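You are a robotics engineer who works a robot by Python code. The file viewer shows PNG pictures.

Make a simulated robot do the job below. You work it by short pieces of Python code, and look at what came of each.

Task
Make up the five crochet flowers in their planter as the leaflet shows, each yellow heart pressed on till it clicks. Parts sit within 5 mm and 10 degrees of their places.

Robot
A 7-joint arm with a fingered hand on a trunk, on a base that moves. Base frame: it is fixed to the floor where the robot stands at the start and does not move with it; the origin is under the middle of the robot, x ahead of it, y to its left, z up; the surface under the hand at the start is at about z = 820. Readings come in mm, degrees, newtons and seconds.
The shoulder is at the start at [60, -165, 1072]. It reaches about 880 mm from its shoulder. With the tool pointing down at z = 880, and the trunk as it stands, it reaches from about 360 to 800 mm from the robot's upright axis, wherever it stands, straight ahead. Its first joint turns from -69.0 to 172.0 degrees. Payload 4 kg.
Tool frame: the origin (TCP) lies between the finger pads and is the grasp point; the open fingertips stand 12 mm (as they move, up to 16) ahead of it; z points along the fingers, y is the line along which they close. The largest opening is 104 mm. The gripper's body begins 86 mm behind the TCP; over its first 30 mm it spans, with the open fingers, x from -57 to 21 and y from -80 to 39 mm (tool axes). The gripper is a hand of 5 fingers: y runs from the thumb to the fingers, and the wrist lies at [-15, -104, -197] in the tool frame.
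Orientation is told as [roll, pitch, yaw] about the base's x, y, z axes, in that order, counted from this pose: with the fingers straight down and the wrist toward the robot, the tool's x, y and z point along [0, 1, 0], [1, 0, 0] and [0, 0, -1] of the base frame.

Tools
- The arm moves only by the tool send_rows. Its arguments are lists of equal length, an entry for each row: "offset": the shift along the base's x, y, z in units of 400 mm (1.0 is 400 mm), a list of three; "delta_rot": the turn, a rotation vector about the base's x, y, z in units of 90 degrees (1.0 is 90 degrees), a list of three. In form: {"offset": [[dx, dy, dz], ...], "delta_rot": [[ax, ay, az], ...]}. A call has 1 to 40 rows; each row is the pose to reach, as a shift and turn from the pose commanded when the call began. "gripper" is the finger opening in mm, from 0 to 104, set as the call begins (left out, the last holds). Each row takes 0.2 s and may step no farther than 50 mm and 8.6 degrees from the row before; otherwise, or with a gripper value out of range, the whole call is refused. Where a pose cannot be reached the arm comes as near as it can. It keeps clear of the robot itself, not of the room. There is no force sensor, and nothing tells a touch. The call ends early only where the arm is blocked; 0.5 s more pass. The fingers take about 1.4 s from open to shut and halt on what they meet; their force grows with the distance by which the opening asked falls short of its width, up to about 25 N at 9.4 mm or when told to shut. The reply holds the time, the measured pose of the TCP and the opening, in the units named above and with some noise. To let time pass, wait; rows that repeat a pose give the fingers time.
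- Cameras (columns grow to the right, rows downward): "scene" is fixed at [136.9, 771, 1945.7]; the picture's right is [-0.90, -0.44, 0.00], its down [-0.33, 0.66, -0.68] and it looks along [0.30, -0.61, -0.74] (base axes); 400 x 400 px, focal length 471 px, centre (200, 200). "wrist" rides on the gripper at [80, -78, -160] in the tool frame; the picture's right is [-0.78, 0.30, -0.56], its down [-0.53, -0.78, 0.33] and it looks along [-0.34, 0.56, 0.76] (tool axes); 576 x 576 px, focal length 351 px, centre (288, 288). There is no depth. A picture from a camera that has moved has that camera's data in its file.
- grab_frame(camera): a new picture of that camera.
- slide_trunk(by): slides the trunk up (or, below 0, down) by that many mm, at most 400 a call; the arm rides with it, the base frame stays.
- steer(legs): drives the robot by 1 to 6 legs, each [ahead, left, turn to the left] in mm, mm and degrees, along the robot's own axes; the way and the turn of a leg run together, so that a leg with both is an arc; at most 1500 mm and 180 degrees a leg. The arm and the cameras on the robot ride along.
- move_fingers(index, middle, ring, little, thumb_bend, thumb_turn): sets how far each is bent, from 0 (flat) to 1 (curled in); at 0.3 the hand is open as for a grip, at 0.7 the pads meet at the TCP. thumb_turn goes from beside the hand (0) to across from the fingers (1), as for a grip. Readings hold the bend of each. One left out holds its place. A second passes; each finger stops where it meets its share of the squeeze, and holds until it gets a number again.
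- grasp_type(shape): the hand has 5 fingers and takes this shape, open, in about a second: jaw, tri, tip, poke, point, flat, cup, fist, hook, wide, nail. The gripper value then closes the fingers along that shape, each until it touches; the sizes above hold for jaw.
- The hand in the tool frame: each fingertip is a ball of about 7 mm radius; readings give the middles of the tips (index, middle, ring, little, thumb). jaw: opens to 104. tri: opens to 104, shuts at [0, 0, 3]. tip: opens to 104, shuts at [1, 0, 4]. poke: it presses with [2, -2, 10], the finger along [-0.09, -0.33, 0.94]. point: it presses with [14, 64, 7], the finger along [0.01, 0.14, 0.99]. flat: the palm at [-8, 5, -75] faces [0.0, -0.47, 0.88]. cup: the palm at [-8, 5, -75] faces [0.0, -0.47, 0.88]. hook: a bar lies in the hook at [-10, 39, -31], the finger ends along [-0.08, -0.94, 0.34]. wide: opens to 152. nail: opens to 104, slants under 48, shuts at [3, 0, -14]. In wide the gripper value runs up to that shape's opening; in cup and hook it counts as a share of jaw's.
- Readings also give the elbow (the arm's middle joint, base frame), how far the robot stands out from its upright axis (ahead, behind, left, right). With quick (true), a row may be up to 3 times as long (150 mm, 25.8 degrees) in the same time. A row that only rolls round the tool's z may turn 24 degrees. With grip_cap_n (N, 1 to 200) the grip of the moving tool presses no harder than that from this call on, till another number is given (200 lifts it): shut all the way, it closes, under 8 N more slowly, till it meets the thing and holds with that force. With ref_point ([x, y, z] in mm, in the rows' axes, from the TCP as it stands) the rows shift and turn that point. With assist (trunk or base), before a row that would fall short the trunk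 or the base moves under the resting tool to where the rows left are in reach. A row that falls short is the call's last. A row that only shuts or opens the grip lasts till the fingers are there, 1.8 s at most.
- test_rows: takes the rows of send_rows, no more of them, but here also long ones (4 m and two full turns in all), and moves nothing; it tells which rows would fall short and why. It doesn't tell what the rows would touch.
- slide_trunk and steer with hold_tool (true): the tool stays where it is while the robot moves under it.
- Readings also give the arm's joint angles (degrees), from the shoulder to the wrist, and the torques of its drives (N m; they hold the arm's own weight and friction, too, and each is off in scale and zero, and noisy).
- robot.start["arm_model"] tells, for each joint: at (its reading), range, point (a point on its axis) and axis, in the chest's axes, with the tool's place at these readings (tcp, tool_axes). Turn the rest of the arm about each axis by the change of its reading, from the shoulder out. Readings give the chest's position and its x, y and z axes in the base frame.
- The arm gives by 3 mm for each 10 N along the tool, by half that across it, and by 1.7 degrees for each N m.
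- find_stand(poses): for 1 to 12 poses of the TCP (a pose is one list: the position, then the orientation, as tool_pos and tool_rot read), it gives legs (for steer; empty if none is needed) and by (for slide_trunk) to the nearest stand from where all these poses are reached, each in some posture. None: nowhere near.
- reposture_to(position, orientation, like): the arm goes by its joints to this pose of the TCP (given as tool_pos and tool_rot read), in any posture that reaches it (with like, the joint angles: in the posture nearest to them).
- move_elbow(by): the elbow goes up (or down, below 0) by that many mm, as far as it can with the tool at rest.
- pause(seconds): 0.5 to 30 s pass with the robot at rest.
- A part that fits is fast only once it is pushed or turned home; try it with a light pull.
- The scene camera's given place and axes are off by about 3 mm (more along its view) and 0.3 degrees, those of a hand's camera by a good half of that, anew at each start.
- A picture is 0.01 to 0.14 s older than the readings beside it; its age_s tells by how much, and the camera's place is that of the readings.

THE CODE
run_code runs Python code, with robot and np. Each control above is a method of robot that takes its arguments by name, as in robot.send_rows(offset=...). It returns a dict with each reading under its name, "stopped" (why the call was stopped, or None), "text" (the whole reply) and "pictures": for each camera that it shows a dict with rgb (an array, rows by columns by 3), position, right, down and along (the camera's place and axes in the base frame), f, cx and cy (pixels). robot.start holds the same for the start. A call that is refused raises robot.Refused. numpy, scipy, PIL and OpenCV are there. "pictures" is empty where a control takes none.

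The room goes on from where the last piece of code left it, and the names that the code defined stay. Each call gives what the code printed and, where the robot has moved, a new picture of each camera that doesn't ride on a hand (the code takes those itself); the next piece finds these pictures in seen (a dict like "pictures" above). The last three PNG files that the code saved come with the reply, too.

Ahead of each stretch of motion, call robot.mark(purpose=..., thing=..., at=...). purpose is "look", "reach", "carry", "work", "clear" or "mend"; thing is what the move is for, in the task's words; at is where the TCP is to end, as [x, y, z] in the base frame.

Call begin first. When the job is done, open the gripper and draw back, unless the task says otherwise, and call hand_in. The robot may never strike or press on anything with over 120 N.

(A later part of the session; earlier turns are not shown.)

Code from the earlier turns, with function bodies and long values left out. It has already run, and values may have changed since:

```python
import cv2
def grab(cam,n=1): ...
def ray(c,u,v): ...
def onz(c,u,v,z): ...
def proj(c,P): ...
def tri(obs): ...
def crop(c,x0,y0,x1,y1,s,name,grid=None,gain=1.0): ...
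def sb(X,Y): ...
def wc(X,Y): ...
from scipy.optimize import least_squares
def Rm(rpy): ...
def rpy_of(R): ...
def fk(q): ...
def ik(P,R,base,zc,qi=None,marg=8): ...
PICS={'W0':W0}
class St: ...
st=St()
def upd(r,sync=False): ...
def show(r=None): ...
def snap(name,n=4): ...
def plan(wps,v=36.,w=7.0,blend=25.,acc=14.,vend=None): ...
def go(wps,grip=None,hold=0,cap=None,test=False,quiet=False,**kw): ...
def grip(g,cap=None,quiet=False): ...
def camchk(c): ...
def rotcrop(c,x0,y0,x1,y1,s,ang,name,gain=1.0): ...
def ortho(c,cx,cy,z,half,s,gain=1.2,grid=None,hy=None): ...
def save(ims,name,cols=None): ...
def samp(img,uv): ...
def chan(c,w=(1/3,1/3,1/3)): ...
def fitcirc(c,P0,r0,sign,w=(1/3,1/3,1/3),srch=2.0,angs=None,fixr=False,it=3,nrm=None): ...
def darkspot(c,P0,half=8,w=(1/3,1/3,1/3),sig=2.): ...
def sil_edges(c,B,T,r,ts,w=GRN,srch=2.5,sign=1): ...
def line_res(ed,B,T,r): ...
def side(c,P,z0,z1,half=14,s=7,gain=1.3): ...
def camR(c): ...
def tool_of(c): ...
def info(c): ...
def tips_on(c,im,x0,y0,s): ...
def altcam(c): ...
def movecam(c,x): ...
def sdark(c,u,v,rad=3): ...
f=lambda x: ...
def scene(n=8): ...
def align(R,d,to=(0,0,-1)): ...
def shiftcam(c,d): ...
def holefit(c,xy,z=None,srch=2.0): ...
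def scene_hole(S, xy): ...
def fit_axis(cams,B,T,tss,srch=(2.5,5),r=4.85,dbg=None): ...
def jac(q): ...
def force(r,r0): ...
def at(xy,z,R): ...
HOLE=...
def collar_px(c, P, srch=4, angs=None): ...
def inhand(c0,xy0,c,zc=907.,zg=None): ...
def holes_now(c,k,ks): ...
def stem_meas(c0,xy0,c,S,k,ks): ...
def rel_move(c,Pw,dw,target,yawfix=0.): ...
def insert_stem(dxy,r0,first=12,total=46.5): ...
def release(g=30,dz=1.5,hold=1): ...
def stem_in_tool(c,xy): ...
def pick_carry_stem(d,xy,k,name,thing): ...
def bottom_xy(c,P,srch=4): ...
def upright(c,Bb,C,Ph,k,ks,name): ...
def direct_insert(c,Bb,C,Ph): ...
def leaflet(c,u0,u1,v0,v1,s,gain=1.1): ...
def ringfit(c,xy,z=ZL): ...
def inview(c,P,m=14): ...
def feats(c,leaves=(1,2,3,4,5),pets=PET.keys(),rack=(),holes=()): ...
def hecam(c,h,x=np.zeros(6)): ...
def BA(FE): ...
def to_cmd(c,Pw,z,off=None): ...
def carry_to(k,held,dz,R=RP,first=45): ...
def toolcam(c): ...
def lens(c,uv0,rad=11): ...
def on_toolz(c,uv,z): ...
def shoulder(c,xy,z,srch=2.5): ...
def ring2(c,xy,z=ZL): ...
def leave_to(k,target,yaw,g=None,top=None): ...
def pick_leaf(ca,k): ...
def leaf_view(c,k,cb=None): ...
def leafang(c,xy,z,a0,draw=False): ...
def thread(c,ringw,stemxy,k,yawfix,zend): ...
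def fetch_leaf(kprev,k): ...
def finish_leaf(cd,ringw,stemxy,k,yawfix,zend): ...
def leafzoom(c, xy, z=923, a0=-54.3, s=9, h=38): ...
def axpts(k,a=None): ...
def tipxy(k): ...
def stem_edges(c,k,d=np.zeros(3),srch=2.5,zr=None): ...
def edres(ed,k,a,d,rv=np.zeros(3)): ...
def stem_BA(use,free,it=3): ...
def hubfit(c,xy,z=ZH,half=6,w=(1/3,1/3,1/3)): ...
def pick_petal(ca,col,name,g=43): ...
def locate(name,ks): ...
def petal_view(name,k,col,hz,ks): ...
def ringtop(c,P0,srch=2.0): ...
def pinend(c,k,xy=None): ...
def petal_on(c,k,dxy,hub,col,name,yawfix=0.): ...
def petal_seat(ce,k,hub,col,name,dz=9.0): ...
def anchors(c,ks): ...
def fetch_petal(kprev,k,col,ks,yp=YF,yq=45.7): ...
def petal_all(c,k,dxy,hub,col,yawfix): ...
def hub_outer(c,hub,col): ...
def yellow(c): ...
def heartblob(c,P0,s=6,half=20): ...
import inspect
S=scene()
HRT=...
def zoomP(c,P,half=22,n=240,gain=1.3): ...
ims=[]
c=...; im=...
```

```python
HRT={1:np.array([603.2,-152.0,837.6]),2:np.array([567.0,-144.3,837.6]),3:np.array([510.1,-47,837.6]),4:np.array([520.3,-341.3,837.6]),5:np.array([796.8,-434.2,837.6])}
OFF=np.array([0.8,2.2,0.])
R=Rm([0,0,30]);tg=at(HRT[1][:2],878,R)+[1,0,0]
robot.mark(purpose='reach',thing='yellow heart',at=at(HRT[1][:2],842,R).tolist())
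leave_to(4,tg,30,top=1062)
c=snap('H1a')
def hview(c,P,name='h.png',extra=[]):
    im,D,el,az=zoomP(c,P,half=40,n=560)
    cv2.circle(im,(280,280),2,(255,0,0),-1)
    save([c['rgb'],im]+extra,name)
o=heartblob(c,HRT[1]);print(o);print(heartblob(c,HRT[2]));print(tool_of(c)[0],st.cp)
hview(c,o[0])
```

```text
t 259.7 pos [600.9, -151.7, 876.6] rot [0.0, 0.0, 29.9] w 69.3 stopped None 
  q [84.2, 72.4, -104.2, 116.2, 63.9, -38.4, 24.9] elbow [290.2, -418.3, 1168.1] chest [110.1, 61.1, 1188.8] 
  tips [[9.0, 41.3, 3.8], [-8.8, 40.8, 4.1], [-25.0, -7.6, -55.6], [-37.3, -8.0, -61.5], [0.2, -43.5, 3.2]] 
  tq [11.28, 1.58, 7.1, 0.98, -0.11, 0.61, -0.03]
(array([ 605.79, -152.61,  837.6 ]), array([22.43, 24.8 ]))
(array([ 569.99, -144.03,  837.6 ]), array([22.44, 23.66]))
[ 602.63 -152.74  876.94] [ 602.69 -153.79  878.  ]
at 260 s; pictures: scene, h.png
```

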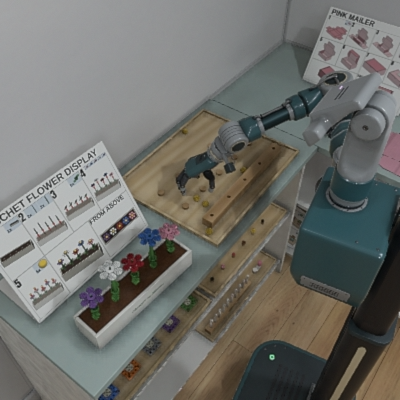

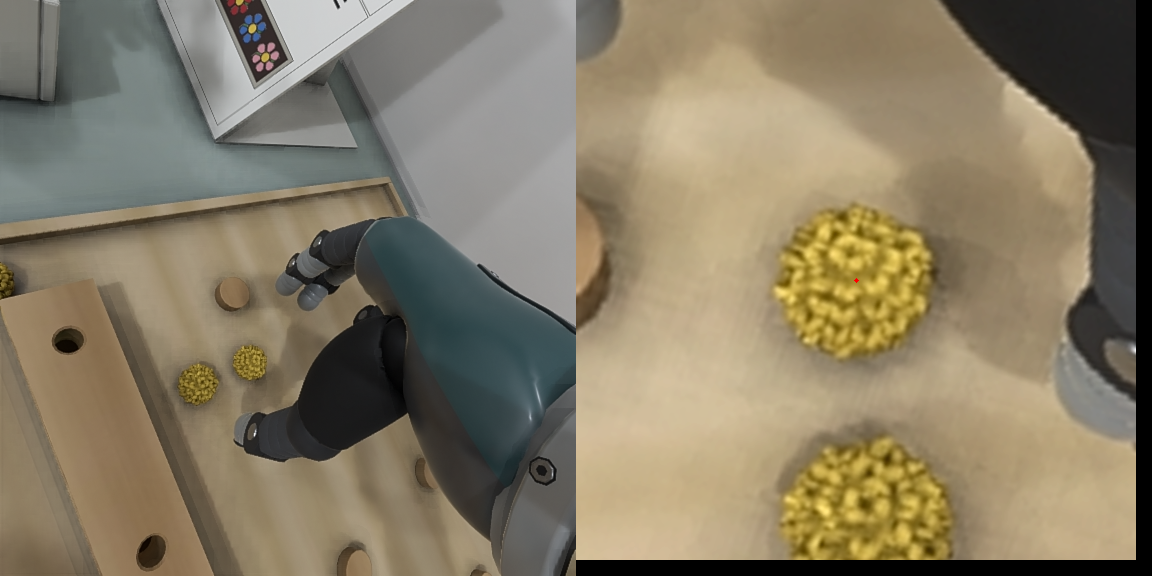

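```python
t=to_cmd(c,o[0],842.3);print(t)
go([(t+[0,0,22],None),(t,None)],grip=32,v=12,vend=7,blend=6)
c=snap('H1b');o=heartblob(c,HRT[1]);p,R=tool_of(c);print(o,p,'heart in tool',R.T@(o[0]-p))
def handzoom(c,s=6,w=55,gain=1.3,tips=True):
    p,R=tool_of(c);uv=proj(c,p+R@[0,0,4]);x0,y0=int(uv[0]-w),int(uv[1]-w)
    im=np.clip(cv2.resize(c['rgb'][y0:y0+2*w,x0:x0+2*w],None,fx=s,fy=s,interpolation=cv2.INTER_CUBIC)*gain,0,255).astype(np.uint8)
    if tips: tips_on(c,im,x0,y0,s)
    return im
save(handzoom(c,w=70),'h.png')
```

```text
[ 604.35 -155.45  843.36]
t 261.0 pos [603.4, -156.0, 842.5] rot [0.0, 0.1, 29.9] w 30.9 stopped None 
  q [79.8, 70.7, -104.9, 113.3, 59.4, -34.3, 26.7] elbow [294.4, -414.3, 1161.3] chest [110.1, 61.1, 1188.8] 
  tips [[9.1, 22.1, 4.4], [-9.2, 21.6, 3.9], [-25.5, -6.9, -55.2], [-36.2, -7.8, -62.6], [0.0, -22.5, 2.6]] 
  tq [11.42, 2.29, 7.01, 1.88, -0.22, 0.66, 0.04]
(array([ 605.48, -152.23,  837.6 ]), array([23.16, 26.62])) [ 604.31 -154.98  842.43] heart in tool [1.8  2.39 4.83]
at 261 s; pictures: scene, h.png
```

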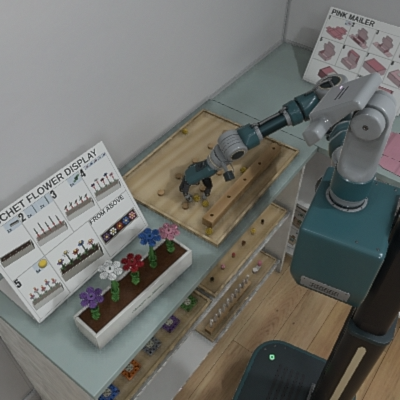

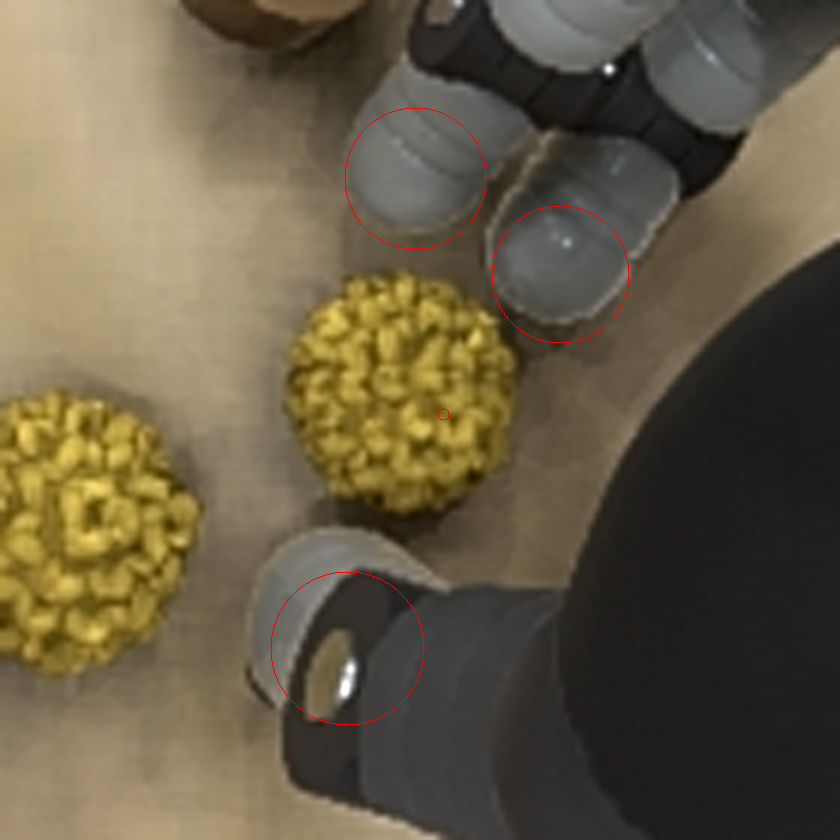

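```python
grip(8,8)
c=snap('H1c');o=heartblob(c,HRT[1]);p,R=tool_of(c);print(o,p,'heart in tool',R.T@(o[0]-p))
save([handzoom(PICS['H1b'],w=45,s=8,tips=False),handzoom(c,w=45,s=8)],'h.png')
```

```text
t 262.2 pos [602.3, -153.5, 842.7] rot [0.0, 0.0, 29.8] w 16.5 stopped None 
  q [79.7, 70.8, -104.9, 113.5, 59.2, -34.3, 26.9] elbow [293.7, -415.3, 1159.6] chest [110.0, 61.1, 1188.9] 
  tips [[8.0, 14.9, 4.5], [-9.7, 14.9, 2.9], [-25.1, -7.2, -58.2], [-36.2, -8.5, -63.4], [0.2, -14.0, 2.6]] 
  tq [10.67, 1.84, 6.77, 1.53, -0.18, 0.62, -0.02]
(array([ 604.79, -151.14,  837.6 ]), array([18.63, 27.15])) [ 602.48 -154.58  842.78] heart in tool [1.83 3.71 5.18]
at 262 s; pictures: scene, h.png
```

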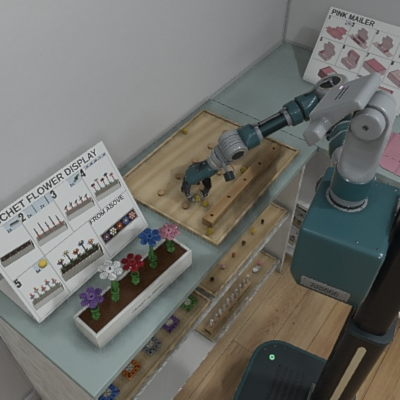

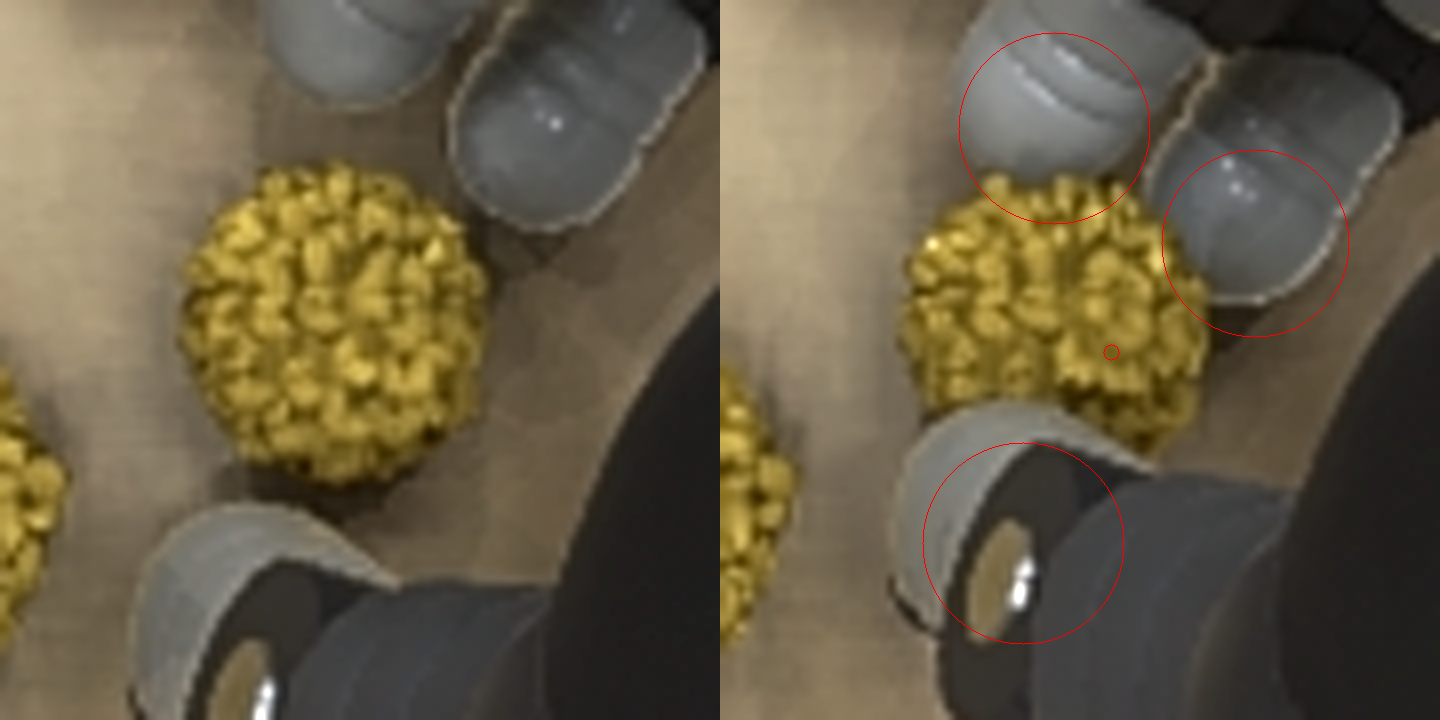

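```python
def yel(im):
    im=im.astype(float);return ((im[...,0]+im[...,1])/2*0.55>im[...,2]+2)&(im[...,0]>im[...,1]*.95)&(im[...,1]>im[...,0]*.7)
def viewframe(c,P):
    d=np.array(P)-c['position'];D=np.linalg.norm(d);d=d/D
    rt=np.cross(d,[0,0,1.]);rt/=np.linalg.norm(rt);up=np.cross(rt,d);return d,rt,up,D
def heartfit(c,P0,thumb=False,a=11.1,cz=9.5,n=360,half=18,excl=None):
    """silhouette centre of a heart, put on the plane z=P0[2]"""
    P=np.array(P0,float)
    for it in range(3):
        im,D,el,az=zoomP(c,P,half=half,n=n,gain=1.0);d,rt,up,D=viewframe(c,P);s=n/2/half
        m=cv2.morphologyEx(yel(cv2.GaussianBlur(im,(0,0),1.5)).astype(np.uint8),cv2.MORPH_CLOSE,np.ones((9,9),np.uint8))
        m=cv2.morphologyEx(m,cv2.MORPH_OPEN,np.ones((7,7),np.uint8))
        k,lab,stt,cen=cv2.connectedComponentsWithStats(m);j=1+np.argmin(np.hypot(*(cen[1:]-n/2).T)-np.sqrt(stt[1:,4])*.5)
        ct=max(cv2.findContours((lab==j).astype(np.uint8),cv2.RETR_EXTERNAL,cv2.CHAIN_APPROX_NONE)[0],key=len)[:,0,:].astype(float)
        X=(ct[:,0]+.5)/s-half;Y=half-(ct[:,1]+.5)/s
        b=np.hypot(a*np.cos(np.radians(el)),cz*np.sin(np.radians(el)))
        keep=np.ones(len(X),bool)
        if thumb:
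            p,R=tool_of(c);td=R@[0,-1,0];t2=np.array([td@rt,td@up]);t2/=np.linalg.norm(t2)
            keep&=(X*t2[0]+Y*t2[1])/np.hypot(X,Y)<0.35
        f=lambda v:(np.hypot((X[keep]-v[0])/a,(Y[keep]-v[1])/b)-v[2])*a
        sol=least_squares(f,[0,0,1],loss='soft_l1',f_scale=.3);v=sol.x
        Q=P+rt*v[0]+up*v[1];dd=Q-c['position'];P=c['position']+dd*(P0[2]-c['position'][2])/dd[2]
    return P,v[2],np.sqrt(np.mean(sol.fun**2))
def poleview(c,P,h=9.0,half=14,n=420,gain=1.35,axis=(0,0,1)):
    im,D,el,az=zoomP(c,P,half=half,n=n,gain=gain);d,rt,up,D=viewframe(c,P);s=n/2/half
    w=np.array(axis)*h;cv2.drawMarker(im,(int(n/2+w@rt*s),int(n/2-w@up*s)),(255,0,0),0,14,1);cv2.circle(im,(n//2,n//2),2,(0,0,255),-1)
    cv2.putText(im,'el %.0f'%el,(4,14),0,.5,(255,0,0),1)
    return im
ims=[]
for nm,h,th in [('H1a',1,False),('H1b',1,False),('H1c',1,True),('H1a',2,False),('H1b',2,False),('H1c',2,False),('P3b',1,False),('L3b',2,False)]:
    c=PICS[nm];P,k,e=heartfit(c,HRT[h],thumb=th);p,R=tool_of(c);print(nm,h,P,k,e,R.T@(P-p));ims.append(poleview(c,P))
save(ims,'h.png',3)
```

```text
H1a 1 [ 605.47 -152.47  837.6 ] 0.9975126252051715 0.3109679261832435 [-1.16  2.66 39.34]
H1b 1 [ 605.07 -152.11  837.6 ] 1.0307763716298872 0.4781180437883084 [2.11 2.1  4.83]
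H1c 1 [ 602.66 -152.24  837.6 ] 1.0237781095524263 0.4194101035977669 [1.93 1.32 5.18]
H1a 2 [ 569.75 -143.96  837.6 ] 1.0051248745402306 0.2655914969830386 [ 23.99 -24.11  39.36]
H1b 2 [ 569.32 -143.45  837.6 ] 1.0039695716945296 0.2852262993240817 [ 27.41 -24.61   4.88]
H1c 2 [ 568.31 -143.35  837.6 ] 1.0041447836881952 0.2746615472784923 [ 26.76 -24.03   5.21]
P3b 1 [ 603.76 -152.36  837.6 ] 0.9877157979710273 0.3345649291462155 [167.41  66.71   7.92]
L3b 2 [ 566.44 -145.23  837.6 ] 0.9733707132046946 0.2661365048951261 [ 49.34 147.26   9.7 ]
at 262 s; pictures: h.png
```

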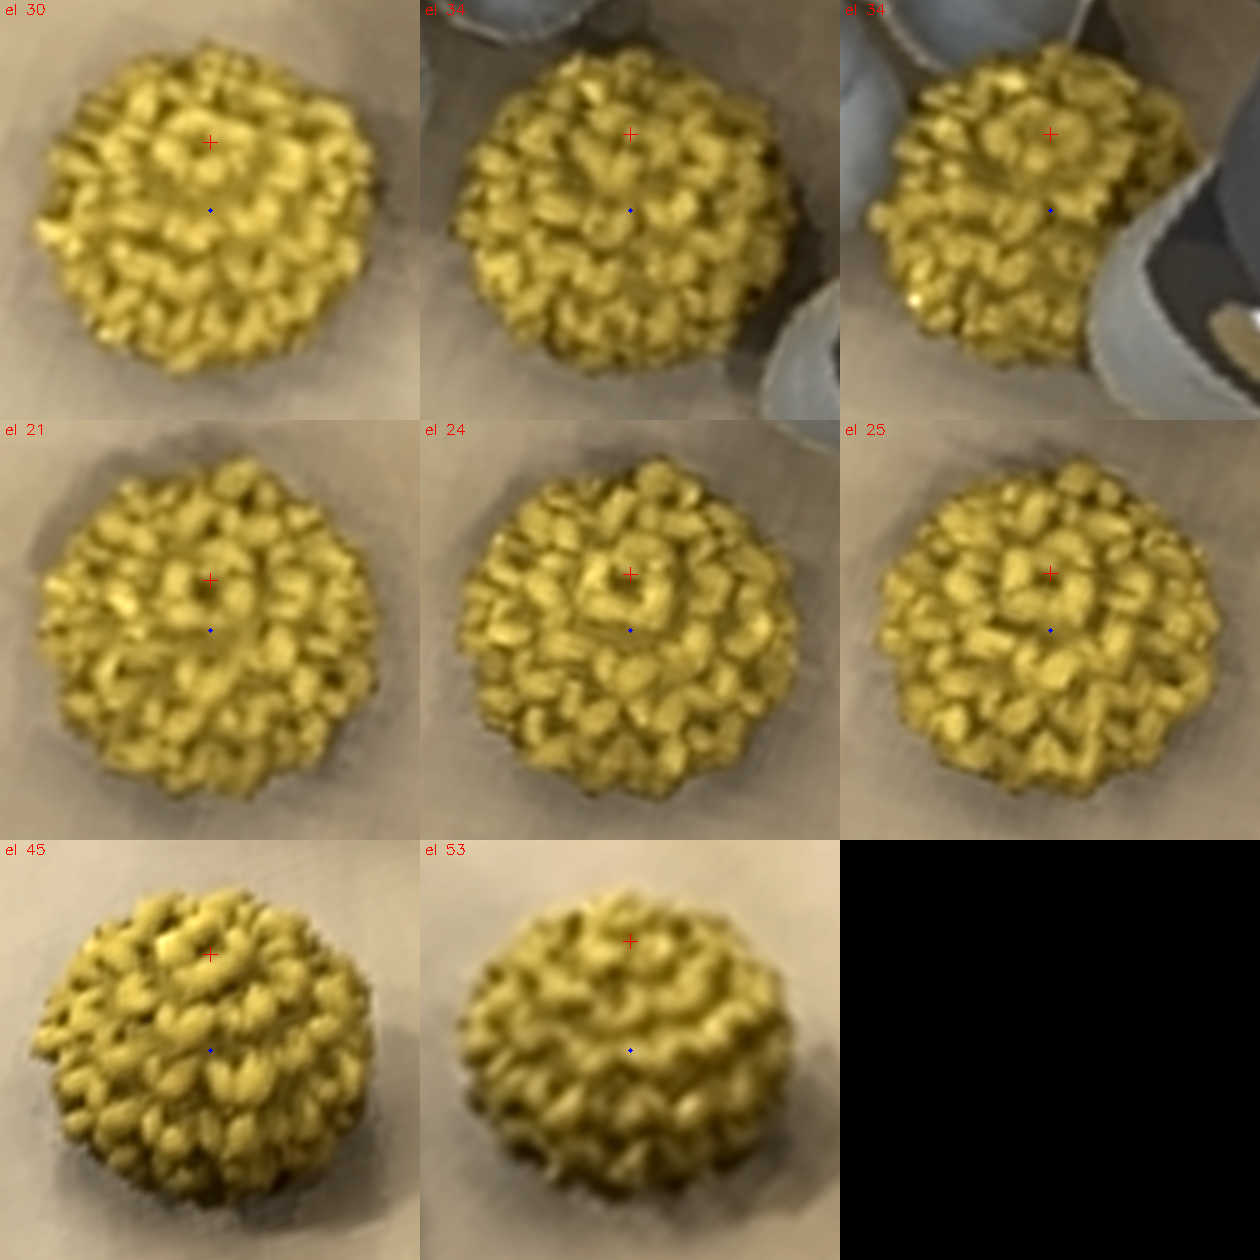

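```python
held=np.array([1.9,1.3,5.2]);R=Rm([0,0,28])
robot.mark(purpose='carry',thing='yellow heart',at=(np.r_[HOLE[1],988.5]-R@held).tolist())
carry_to(1,held,28,R=R,first=50)
c=snap('H1d')
def heldheart(c,tz):
    p,R=tool_of(c);P0=p+R@[1.5,1.8,tz];P,k,e=heartfit(c,P0,thumb=True);return P,R.T@(P-p),k,e
P,ht,k,e=heldheart(c,5.2);print('heart',P,ht,k,e,'tool',tool_of(c)[0],st.cp)
anchors(c,[1,2])
save([c['rgb'],cv2.resize(poleview(c,P),(576,576)),handzoom(c,w=72,s=4)],'h.png')
```

```text
t 267.1 pos [622.1, 355.6, 1019.3] rot [0.0, 0.1, 28.2] w 14.4 stopped None 
  q [96.9, -9.3, -92.0, 78.1, 64.1, -70.6, 65.3] elbow [498.2, -24.5, 1219.9] chest [111.7, 65.9, 1185.7] 
  tips [[8.2, 13.5, 3.6], [-9.2, 14.5, 2.2], [-25.0, -5.5, -66.1], [-36.4, -6.5, -70.7], [-0.2, -14.1, 3.4]] 
  tq [16.66, 1.39, 7.06, -0.81, -0.68, 0.4, -0.01]
heart [ 623.49  359.11 1013.12] [2.18 1.53 5.2 ] 0.9512173503496493 0.420662982085699 tool [ 623.18  356.47 1018.32] [ 623.04  356.51 1021.2 ]
  ring 1 [ 0.4  -0.42] 0.38  pin 1 [0.8  0.78] 0.05 30
  ring 2 [1.74 0.22] 0.05  pin 2 [0.75 0.02] 0.1 41
at 267 s; pictures: scene, h.png
```

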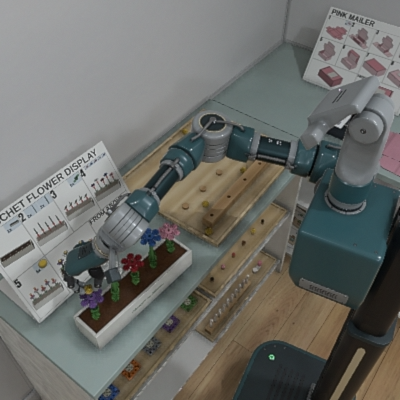

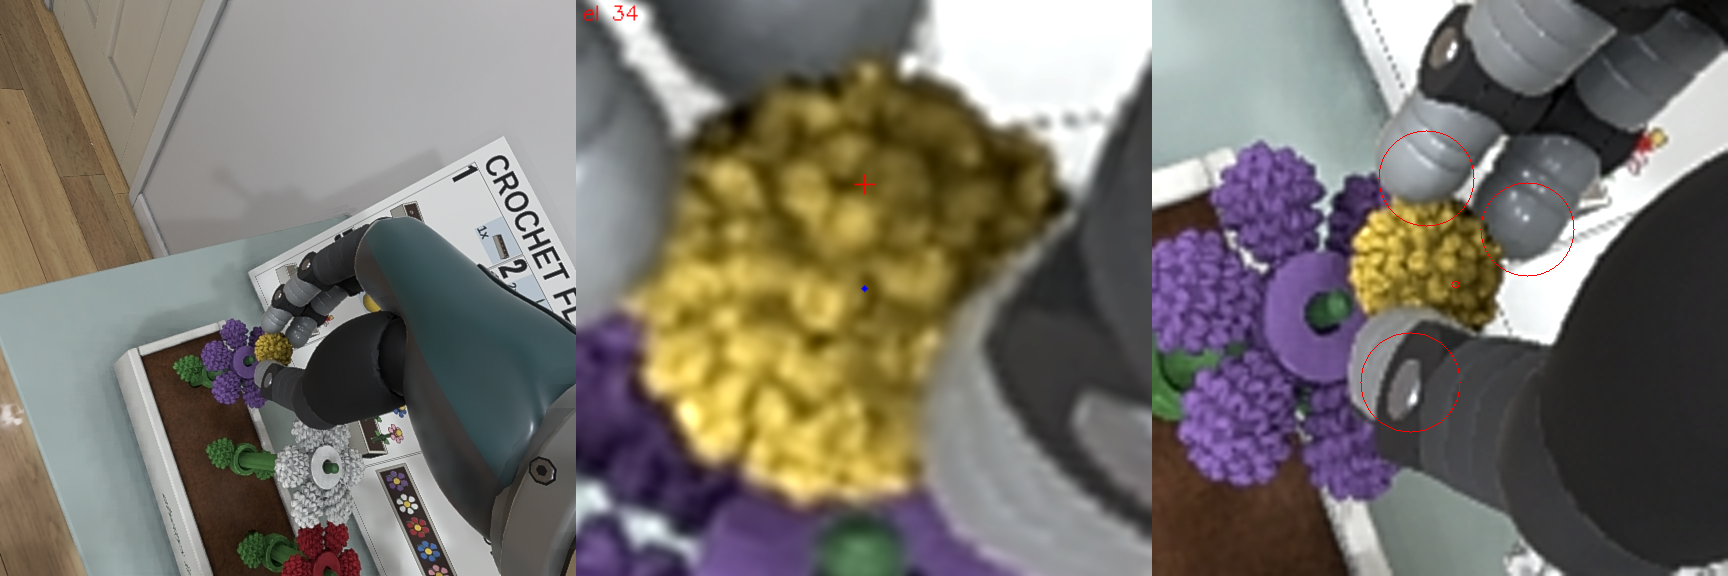

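```python
save([handzoom(PICS['H1c'],w=40,s=9,tips=False),handzoom(PICS['H1d'],w=40,s=9,tips=False)],'h.png')
for nm in ['H1c','H1d']:
    print(PICS[nm]['rd']['bend'],PICS[nm]['rd']['fingertips'])
for i in range(3):
    cc=snap('tmp',2);print(st.r['width'],st.r['fingertips'][0],st.r['fingertips'][1],st.r['fingertips'][4])
cl=locate('H1d',[1,2,3]);print(cl['position']-PICS['H1d']['position'])
```

```text
[0.64, 0.64, 0.96, 0.98, 0.64, 1.0] [[8.0, 14.9, 4.5], [-9.7, 14.9, 2.9], [-25.1, -7.2, -58.2], [-36.2, -8.5, -63.4], [0.2, -14.0, 2.6]]
[0.65, 0.65, 1.0, 1.0, 0.65, 1.0] [[8.2, 13.5, 3.6], [-9.2, 14.5, 2.2], [-25.0, -5.5, -66.1], [-36.4, -6.5, -70.7], [-0.2, -14.1, 3.4]]
14.4 [8.2, 13.5, 3.6] [-9.2, 14.5, 2.2] [-0.2, -14.1, 3.4]
14.4 [8.2, 13.5, 3.6] [-9.2, 14.5, 2.2] [-0.2, -14.1, 3.4]
14.4 [8.2, 13.5, 3.6] [-9.2, 14.5, 2.2] [-0.2, -14.1, 3.4]
Traceback (most recent call last):
  File "code92", line 6, in <module>
    cl=locate('H1d',[1,2,3]);print(cl['position']-PICS['H1d']['position'])
  File "code71", line 8, in locate
    s=least_squares(f,X,loss='soft_l1');X=s.x
  File "code71", line 7, in <lambda>
    f=lambda y:np.r_[np.concatenate([edres(ed,k,AXS[k],np.r_[y[:2],0],y[2:])/.3 for k,ed in ED.items()]),y[:2]/1.3,y[2:]/.07]
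                     ~~~~~~~~~~~~~~^^^^^^^^^^^^^^^^^^^^^^^^^^^^^^^^^^^^^^^^^^^^^^^^^^^^^^^^^^^^^^^^^^^^^
ValueError: need at least one array to concatenate
at 267 s; pictures: h.png
```

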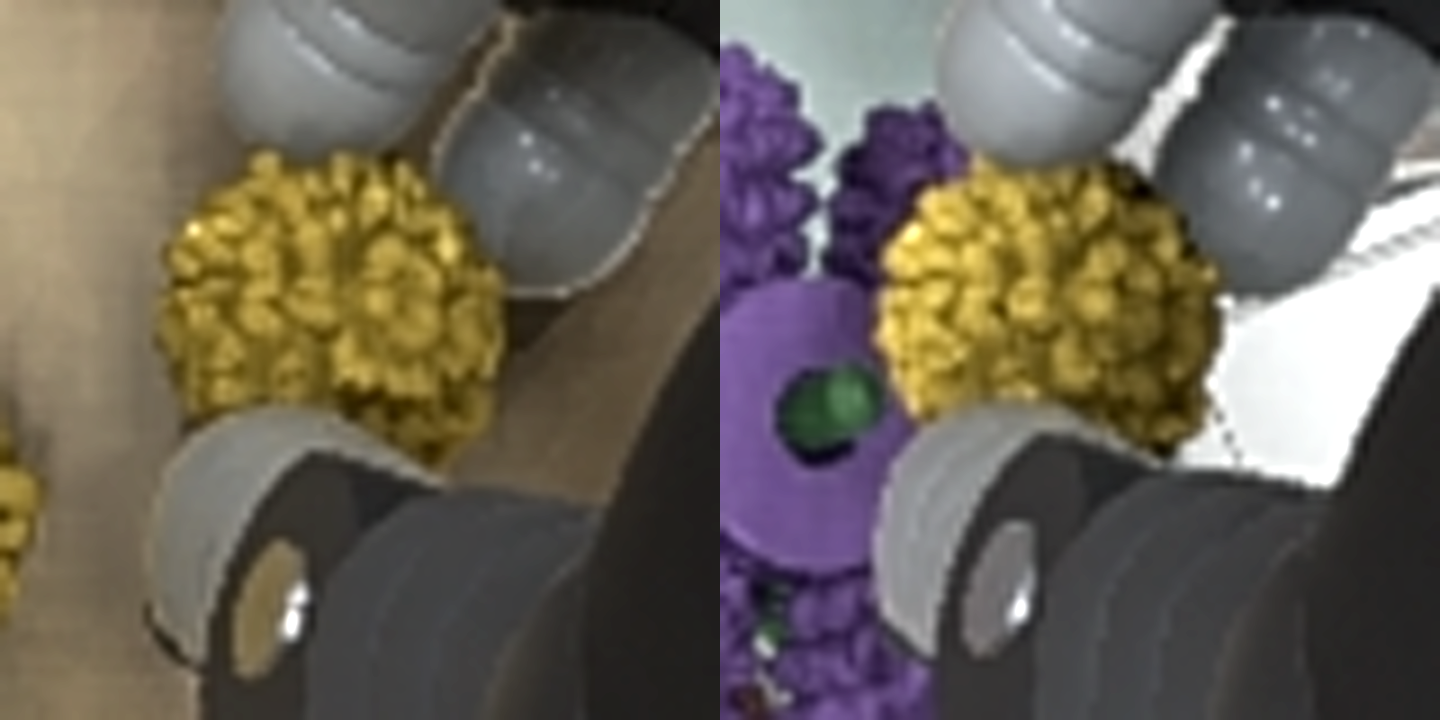

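```python
def avgr(n=6):
    L=[]
    for i in range(n):
        r=robot.grab_frame(camera='wrist');L.append(r)
    return {'joint angles':np.mean([r['joint angles'] for r in L],0),'joint torques':np.mean([r['joint torques'] for r in L],0)}
t=st.cp+[0.7,-0.1,-13]
go([(t,None)],v=8,vend=5,quiet=True);r0=dict(st.r)
go([(t+[0,0,-8],None)],v=3,vend=3)
print('force',force(st.r,r0))
c=snap('H1e');P,ht,k,e=heldheart(c,5.2);print('heart',P,ht,k,e,'tool',tool_of(c)[0],st.cp)
anchors(c,[2])
save([handzoom(PICS['H1d'],w=40,s=9,tips=False),handzoom(c,w=40,s=9,tips=False)],'h.png')
```

```text
t 269.0 pos [623.4, 355.7, 998.6] rot [0.0, 0.2, 28.2] w 13.6 stopped None 
  q [95.0, -9.3, -93.4, 78.2, 62.2, -69.4, 66.1] elbow [498.3, -26.1, 1210.2] chest [111.8, 66.0, 1185.7] 
  tips [[8.5, 14.6, 4.0], [-9.2, 14.5, 2.2], [-25.2, -3.8, -64.7], [-36.4, -6.5, -70.7], [-0.2, -14.1, 3.4]] 
  tq [17.54, 1.01, 7.25, -0.47, -0.67, 0.28, 0.01]
force [ 0.87  0.23 -1.33]
heart [623.61 359.77 994.03] [2.51 1.7  5.2 ] 0.9620635347361374 0.5341497579612425 tool [623.31 356.76 999.23] [ 623.74  356.41 1000.2 ]
  ring 2 [1.11 0.52] 0.08  pin 2 [ 0.58 -0.02] 0.2 44
at 269 s; pictures: scene, h.png
```

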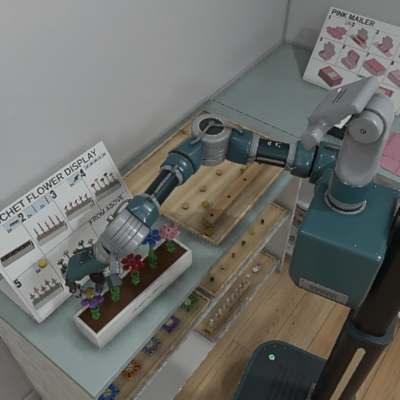

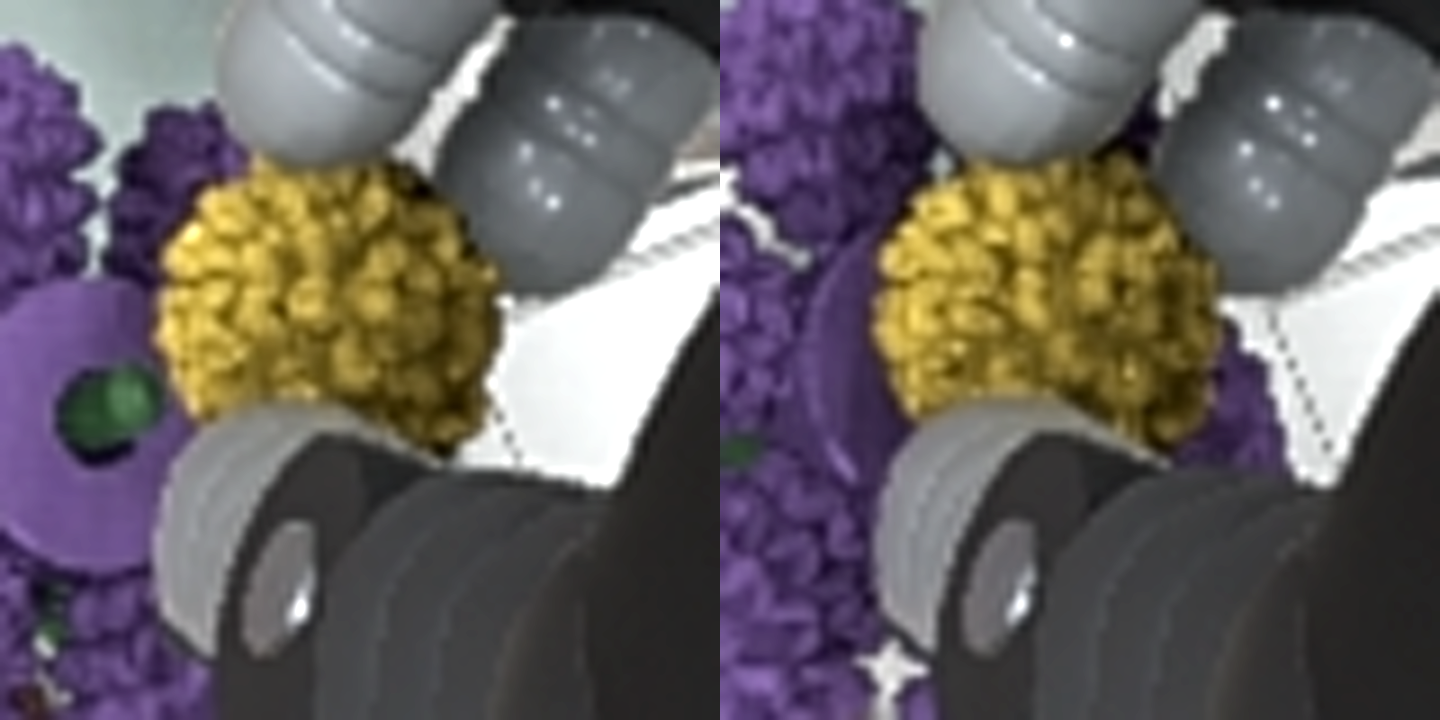

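```python
robot.mark(purpose='work',thing='yellow heart',at=(st.cp+[0,0,-10]).tolist())
go([(st.cp+[0,0,-7],None)],v=2.5,vend=2.5)
print('force',force(st.r,r0))
c=snap('H1f');P,ht,k,e=heldheart(c,5.2);print('heart',P,ht,k,e,'tool',tool_of(c)[0],st.cp)
anchors(c,[2])
save([handzoom(PICS['H1e'],w=40,s=9,tips=False),handzoom(c,w=40,s=9,tips=False)],'h.png')
```

```text
t 270.1 pos [624.3, 355.1, 992.7] rot [-0.1, 0.0, 28.2] w 15.8 stopped None 
  q [92.3, -9.3, -92.4, 78.1, 59.3, -70.1, 65.8] elbow [502.7, -24.4, 1203.7] chest [111.2, 65.4, 1190.4] 
  tips [[8.5, 14.6, 4.0], [-8.7, 14.0, 3.8], [-25.2, -3.8, -64.7], [-36.4, -6.5, -70.7], [1.0, -12.1, 2.0]] 
  tq [16.2, 0.16, 6.13, -0.33, -0.39, 0.03, -0.05]
force [1.39 0.54 1.45]
heart [625.13 358.32 987.66] [2.42 2.52 5.2 ] 0.9693207589574963 0.5897106164472979 tool [624.04 354.99 992.86] [623.74 356.41 993.2 ]
  ring 2 [ 1.21 -1.05] 0.1  pin 2 [ 0.6 -1.5] 0.17 45
at 270 s; pictures: scene, h.png
```

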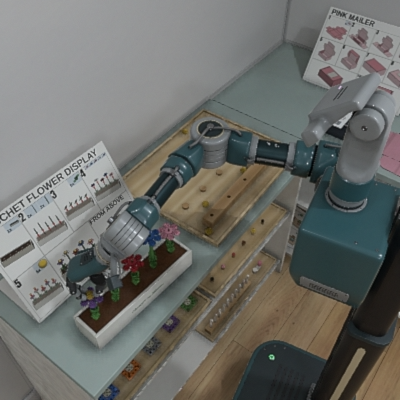

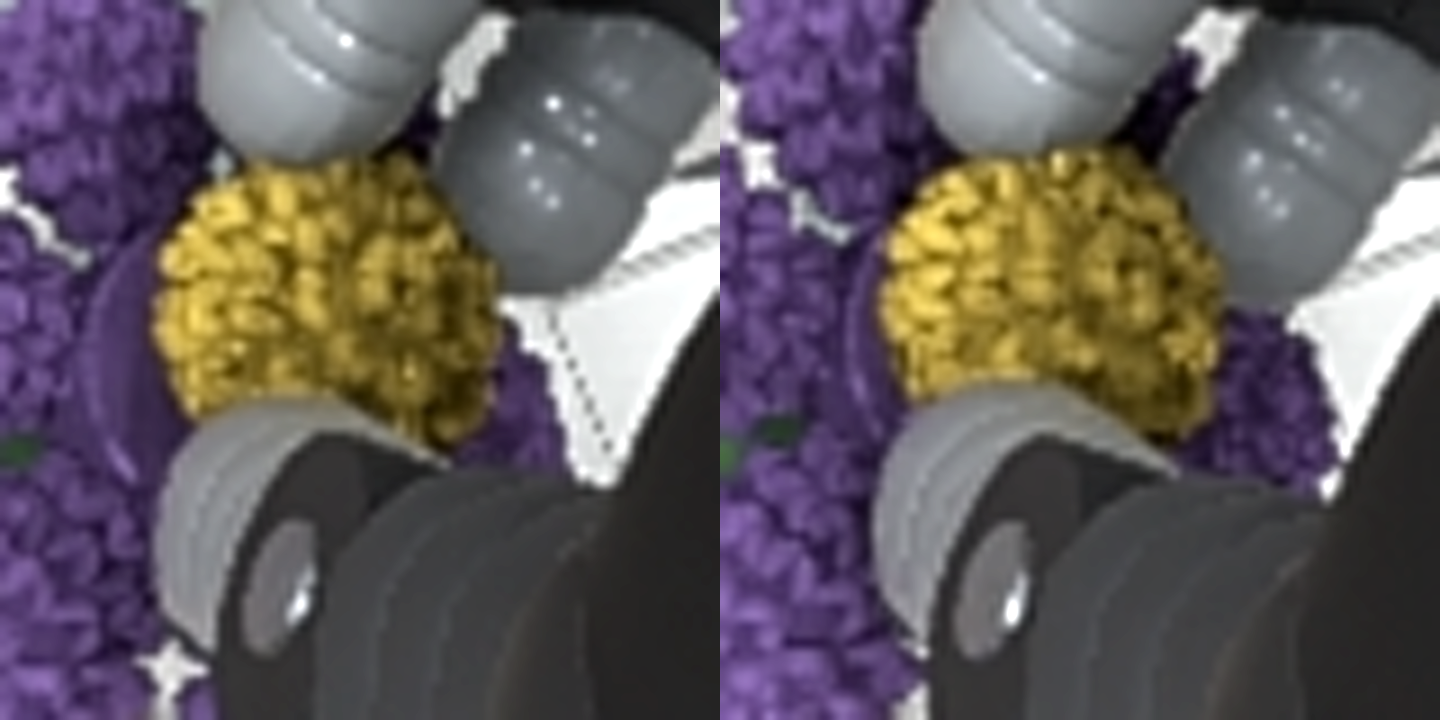

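```python
go([(st.cp+[0,0,-5],None)],v=2.5,vend=2.5)
print('force',force(st.r,r0))
c=snap('H1g');P,ht,k,e=heldheart(c,5.2);print('heart',P,ht,k,e,'tool',tool_of(c)[0],st.cp)
anchors(c,[2])
save([handzoom(PICS['H1f'],w=60,s=6,tips=False),handzoom(c,w=60,s=6,tips=False)],'h.png')
```

```text
t 271.0 pos [624.3, 357.2, 991.6] rot [0.0, -0.2, 28.2] w 15.2 stopped None 
  q [92.1, -9.3, -92.5, 78.1, 59.0, -69.9, 65.9] elbow [500.8, -23.5, 1203.6] chest [110.9, 65.3, 1190.2] 
  tips [[8.1, 14.2, 3.6], [-10.0, 14.7, 2.7], [-25.2, -3.8, -64.7], [-36.4, -6.5, -70.7], [-0.3, -14.6, 3.1]] 
  tq [13.0, -0.27, 3.63, -0.34, 0.21, -0.25, -0.12]
force [1.31 0.08 8.55]
heart [626.08 358.47 986.6 ] [1.32 2.23 5.2 ] 0.9671624510025403 0.5196958806778299 tool [624.72 356.23 991.79] [623.74 356.41 988.2 ]
  ring 2 [2.1  0.31] 0.13  pin 2 [ 1.48 -0.11] 0.24 46
at 271 s; pictures: scene, h.png
```

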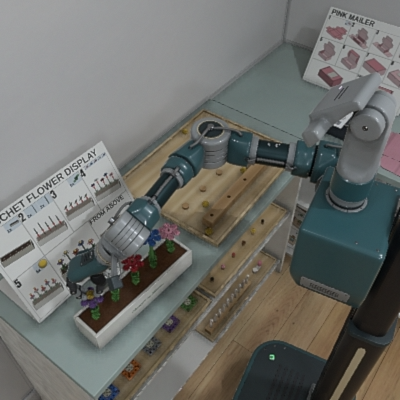

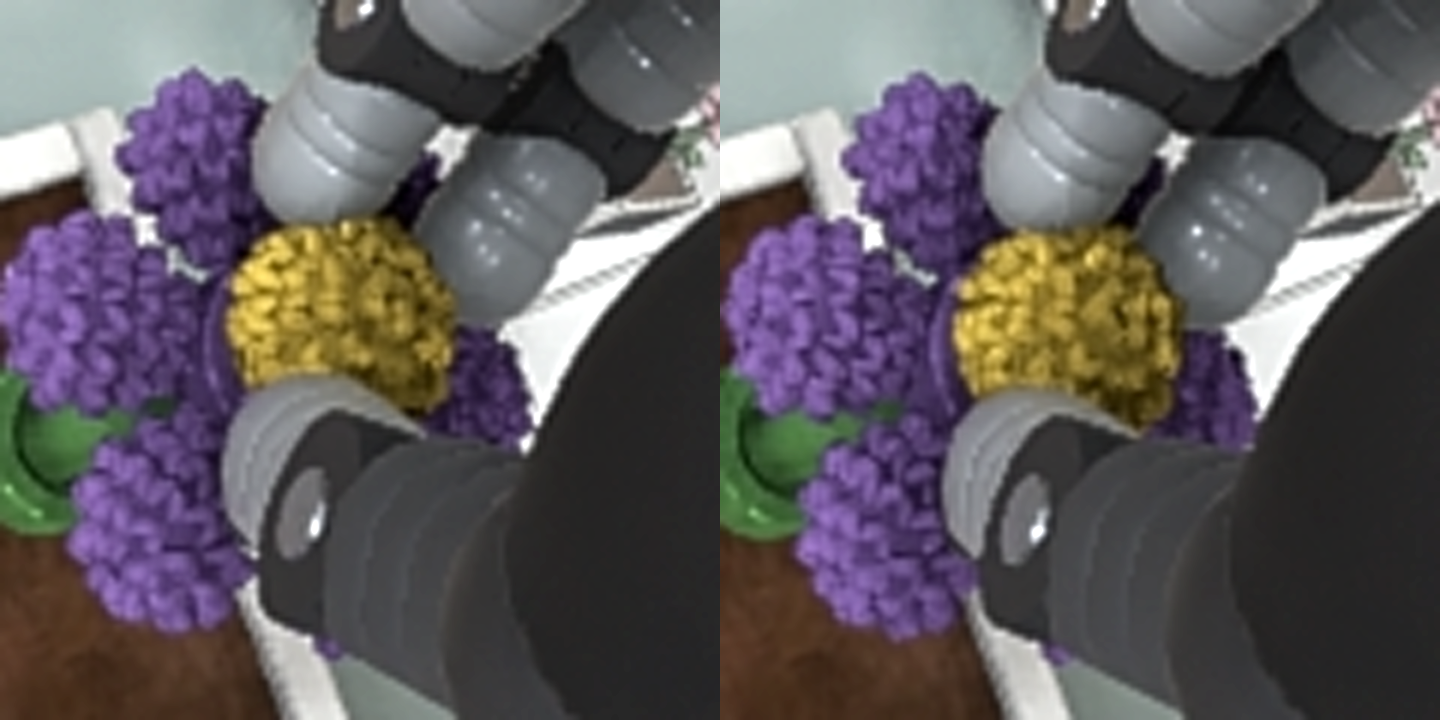

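```python
go([(st.cp+[0,0,-4],None)],v=2.5,vend=2.5)
print('force',force(st.r,r0))
c=snap('H1h');P,ht,k,e=heldheart(c,5.2);print('heart',P,ht,k,e,'tool',tool_of(c)[0],st.cp)
anchors(c,[2])
save([handzoom(PICS['H1g'],w=60,s=6,tips=False),handzoom(c,w=60,s=6,tips=False)],'h.png')
```

```text
!!! t: 271.8
tool_pos: [623.7, 356.2, 990.9]
tool_rot: [0.1, -0.3, 28.2]
width: 15.3
shape: tri
bend: [0.65, 0.65, 1.0, 1.0, 0.64, 1.0]
fingertips: [[8.1, 14.2, 3.6], [-10.0, 14.7, 2.7], [-25.2, -3.8, -64.7], [-36.4, -6.5, -70.7], [-0.3, -14.6, 3.1]]
joint angles: [91.9, -9.5, -92.5, 77.7, 58.8, -69.7, 65.8]
joint torques: [10.66, -0.14, 2.03, -0.4, 0.34, -0.37, -0.17]
elbow: [498.7, -25.5, 1201.3]
joints allow a turn about the tool's z of: [40.0, -100.0]
trunk travel left (down, up): [-682.0, 228.0]
robot x, y, heading: [110.8, 67.7, 0.2]
stands out: [571.0, 240.0, 330.0, 240.0]
chest position: [110.3, 64.5, 1191.2]
chest axes: [[1.0, -0.0001, -0.0014], [0.0001, 1.0, 0.0007], [0.0014, -0.0007, 1.0]]
t 271.8 pos [623.7, 356.2, 990.9] rot [0.1, -0.3, 28.2] w 15.3 stopped None 
  q [91.9, -9.5, -92.5, 77.7, 58.8, -69.7, 65.8] elbow [498.7, -25.5, 1201.3] chest [110.3, 64.5, 1191.2] 
  tips [[8.1, 14.2, 3.6], [-10.0, 14.7, 2.7], [-25.2, -3.8, -64.7], [-36.4, -6.5, -70.7], [-0.3, -14.6, 3.1]] 
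  tq [10.66, -0.14, 2.03, -0.4, 0.34, -0.37, -0.17]
force [ 0.1  -0.83 13.56]
heart [627.66 359.28 985.24] [0.88 2.8  5.2 ] 0.9746125371863519 0.4570783555287494 tool [625.61 357.14 990.43] [623.74 356.41 984.2 ]
  ring 2 [2.17 0.6 ] 0.06  pin 2 [1.84 0.15] 0.15 46
at 272 s; pictures: scene, h.png
```

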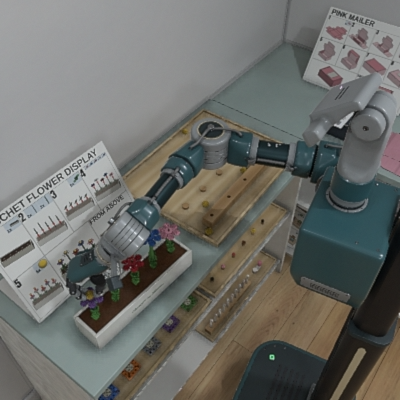

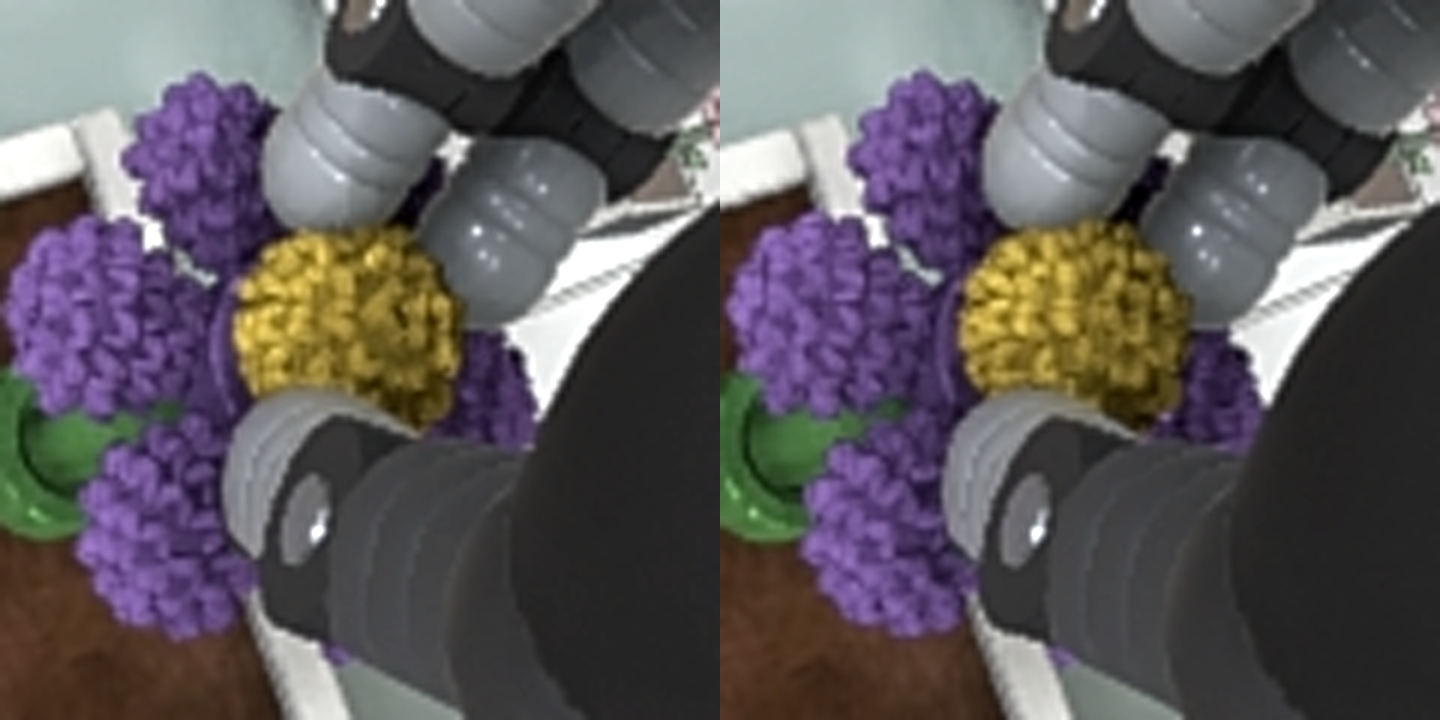

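```python
go([(np.r_[st.cp[:2],996.5],None)],v=5,vend=3)
print('force',force(st.r,r0))
c=snap('H1i');P,ht,k,e=heldheart(c,5.2);print('heart',P,ht,k,e,'tool',tool_of(c)[0],st.cp)
anchors(c,[2])
save([handzoom(PICS['H1h'],w=60,s=6,tips=False),handzoom(c,w=60,s=6,tips=False)],'h.png')
```

```text
t 272.8 pos [622.2, 356.6, 995.2] rot [-0.1, 0.1, 28.2] w 14.8 stopped None 
  q [92.3, -9.3, -92.0, 78.3, 59.4, -70.6, 65.7] elbow [502.5, -22.9, 1203.9] chest [112.2, 65.9, 1189.5] 
  tips [[8.1, 14.2, 3.6], [-9.8, 13.8, 2.6], [-25.2, -3.8, -64.7], [-36.4, -6.5, -70.7], [-0.3, -14.6, 3.1]] 
  tq [17.72, -0.08, 7.26, 0.11, -0.63, 0.27, 0.05]
force [ 1.82  0.21 -1.9 ]
heart [624.43 358.26 990.06] [1.95 1.72 5.2 ] 0.9586891724456489 0.5214043938292864 tool [623.84 355.74 995.26] [623.74 356.41 996.5 ]
  ring 2 [ 1.92 -0.65] 0.1  pin 2 [ 1.2  -1.07] 0.18 45
at 273 s; pictures: scene, h.png
```

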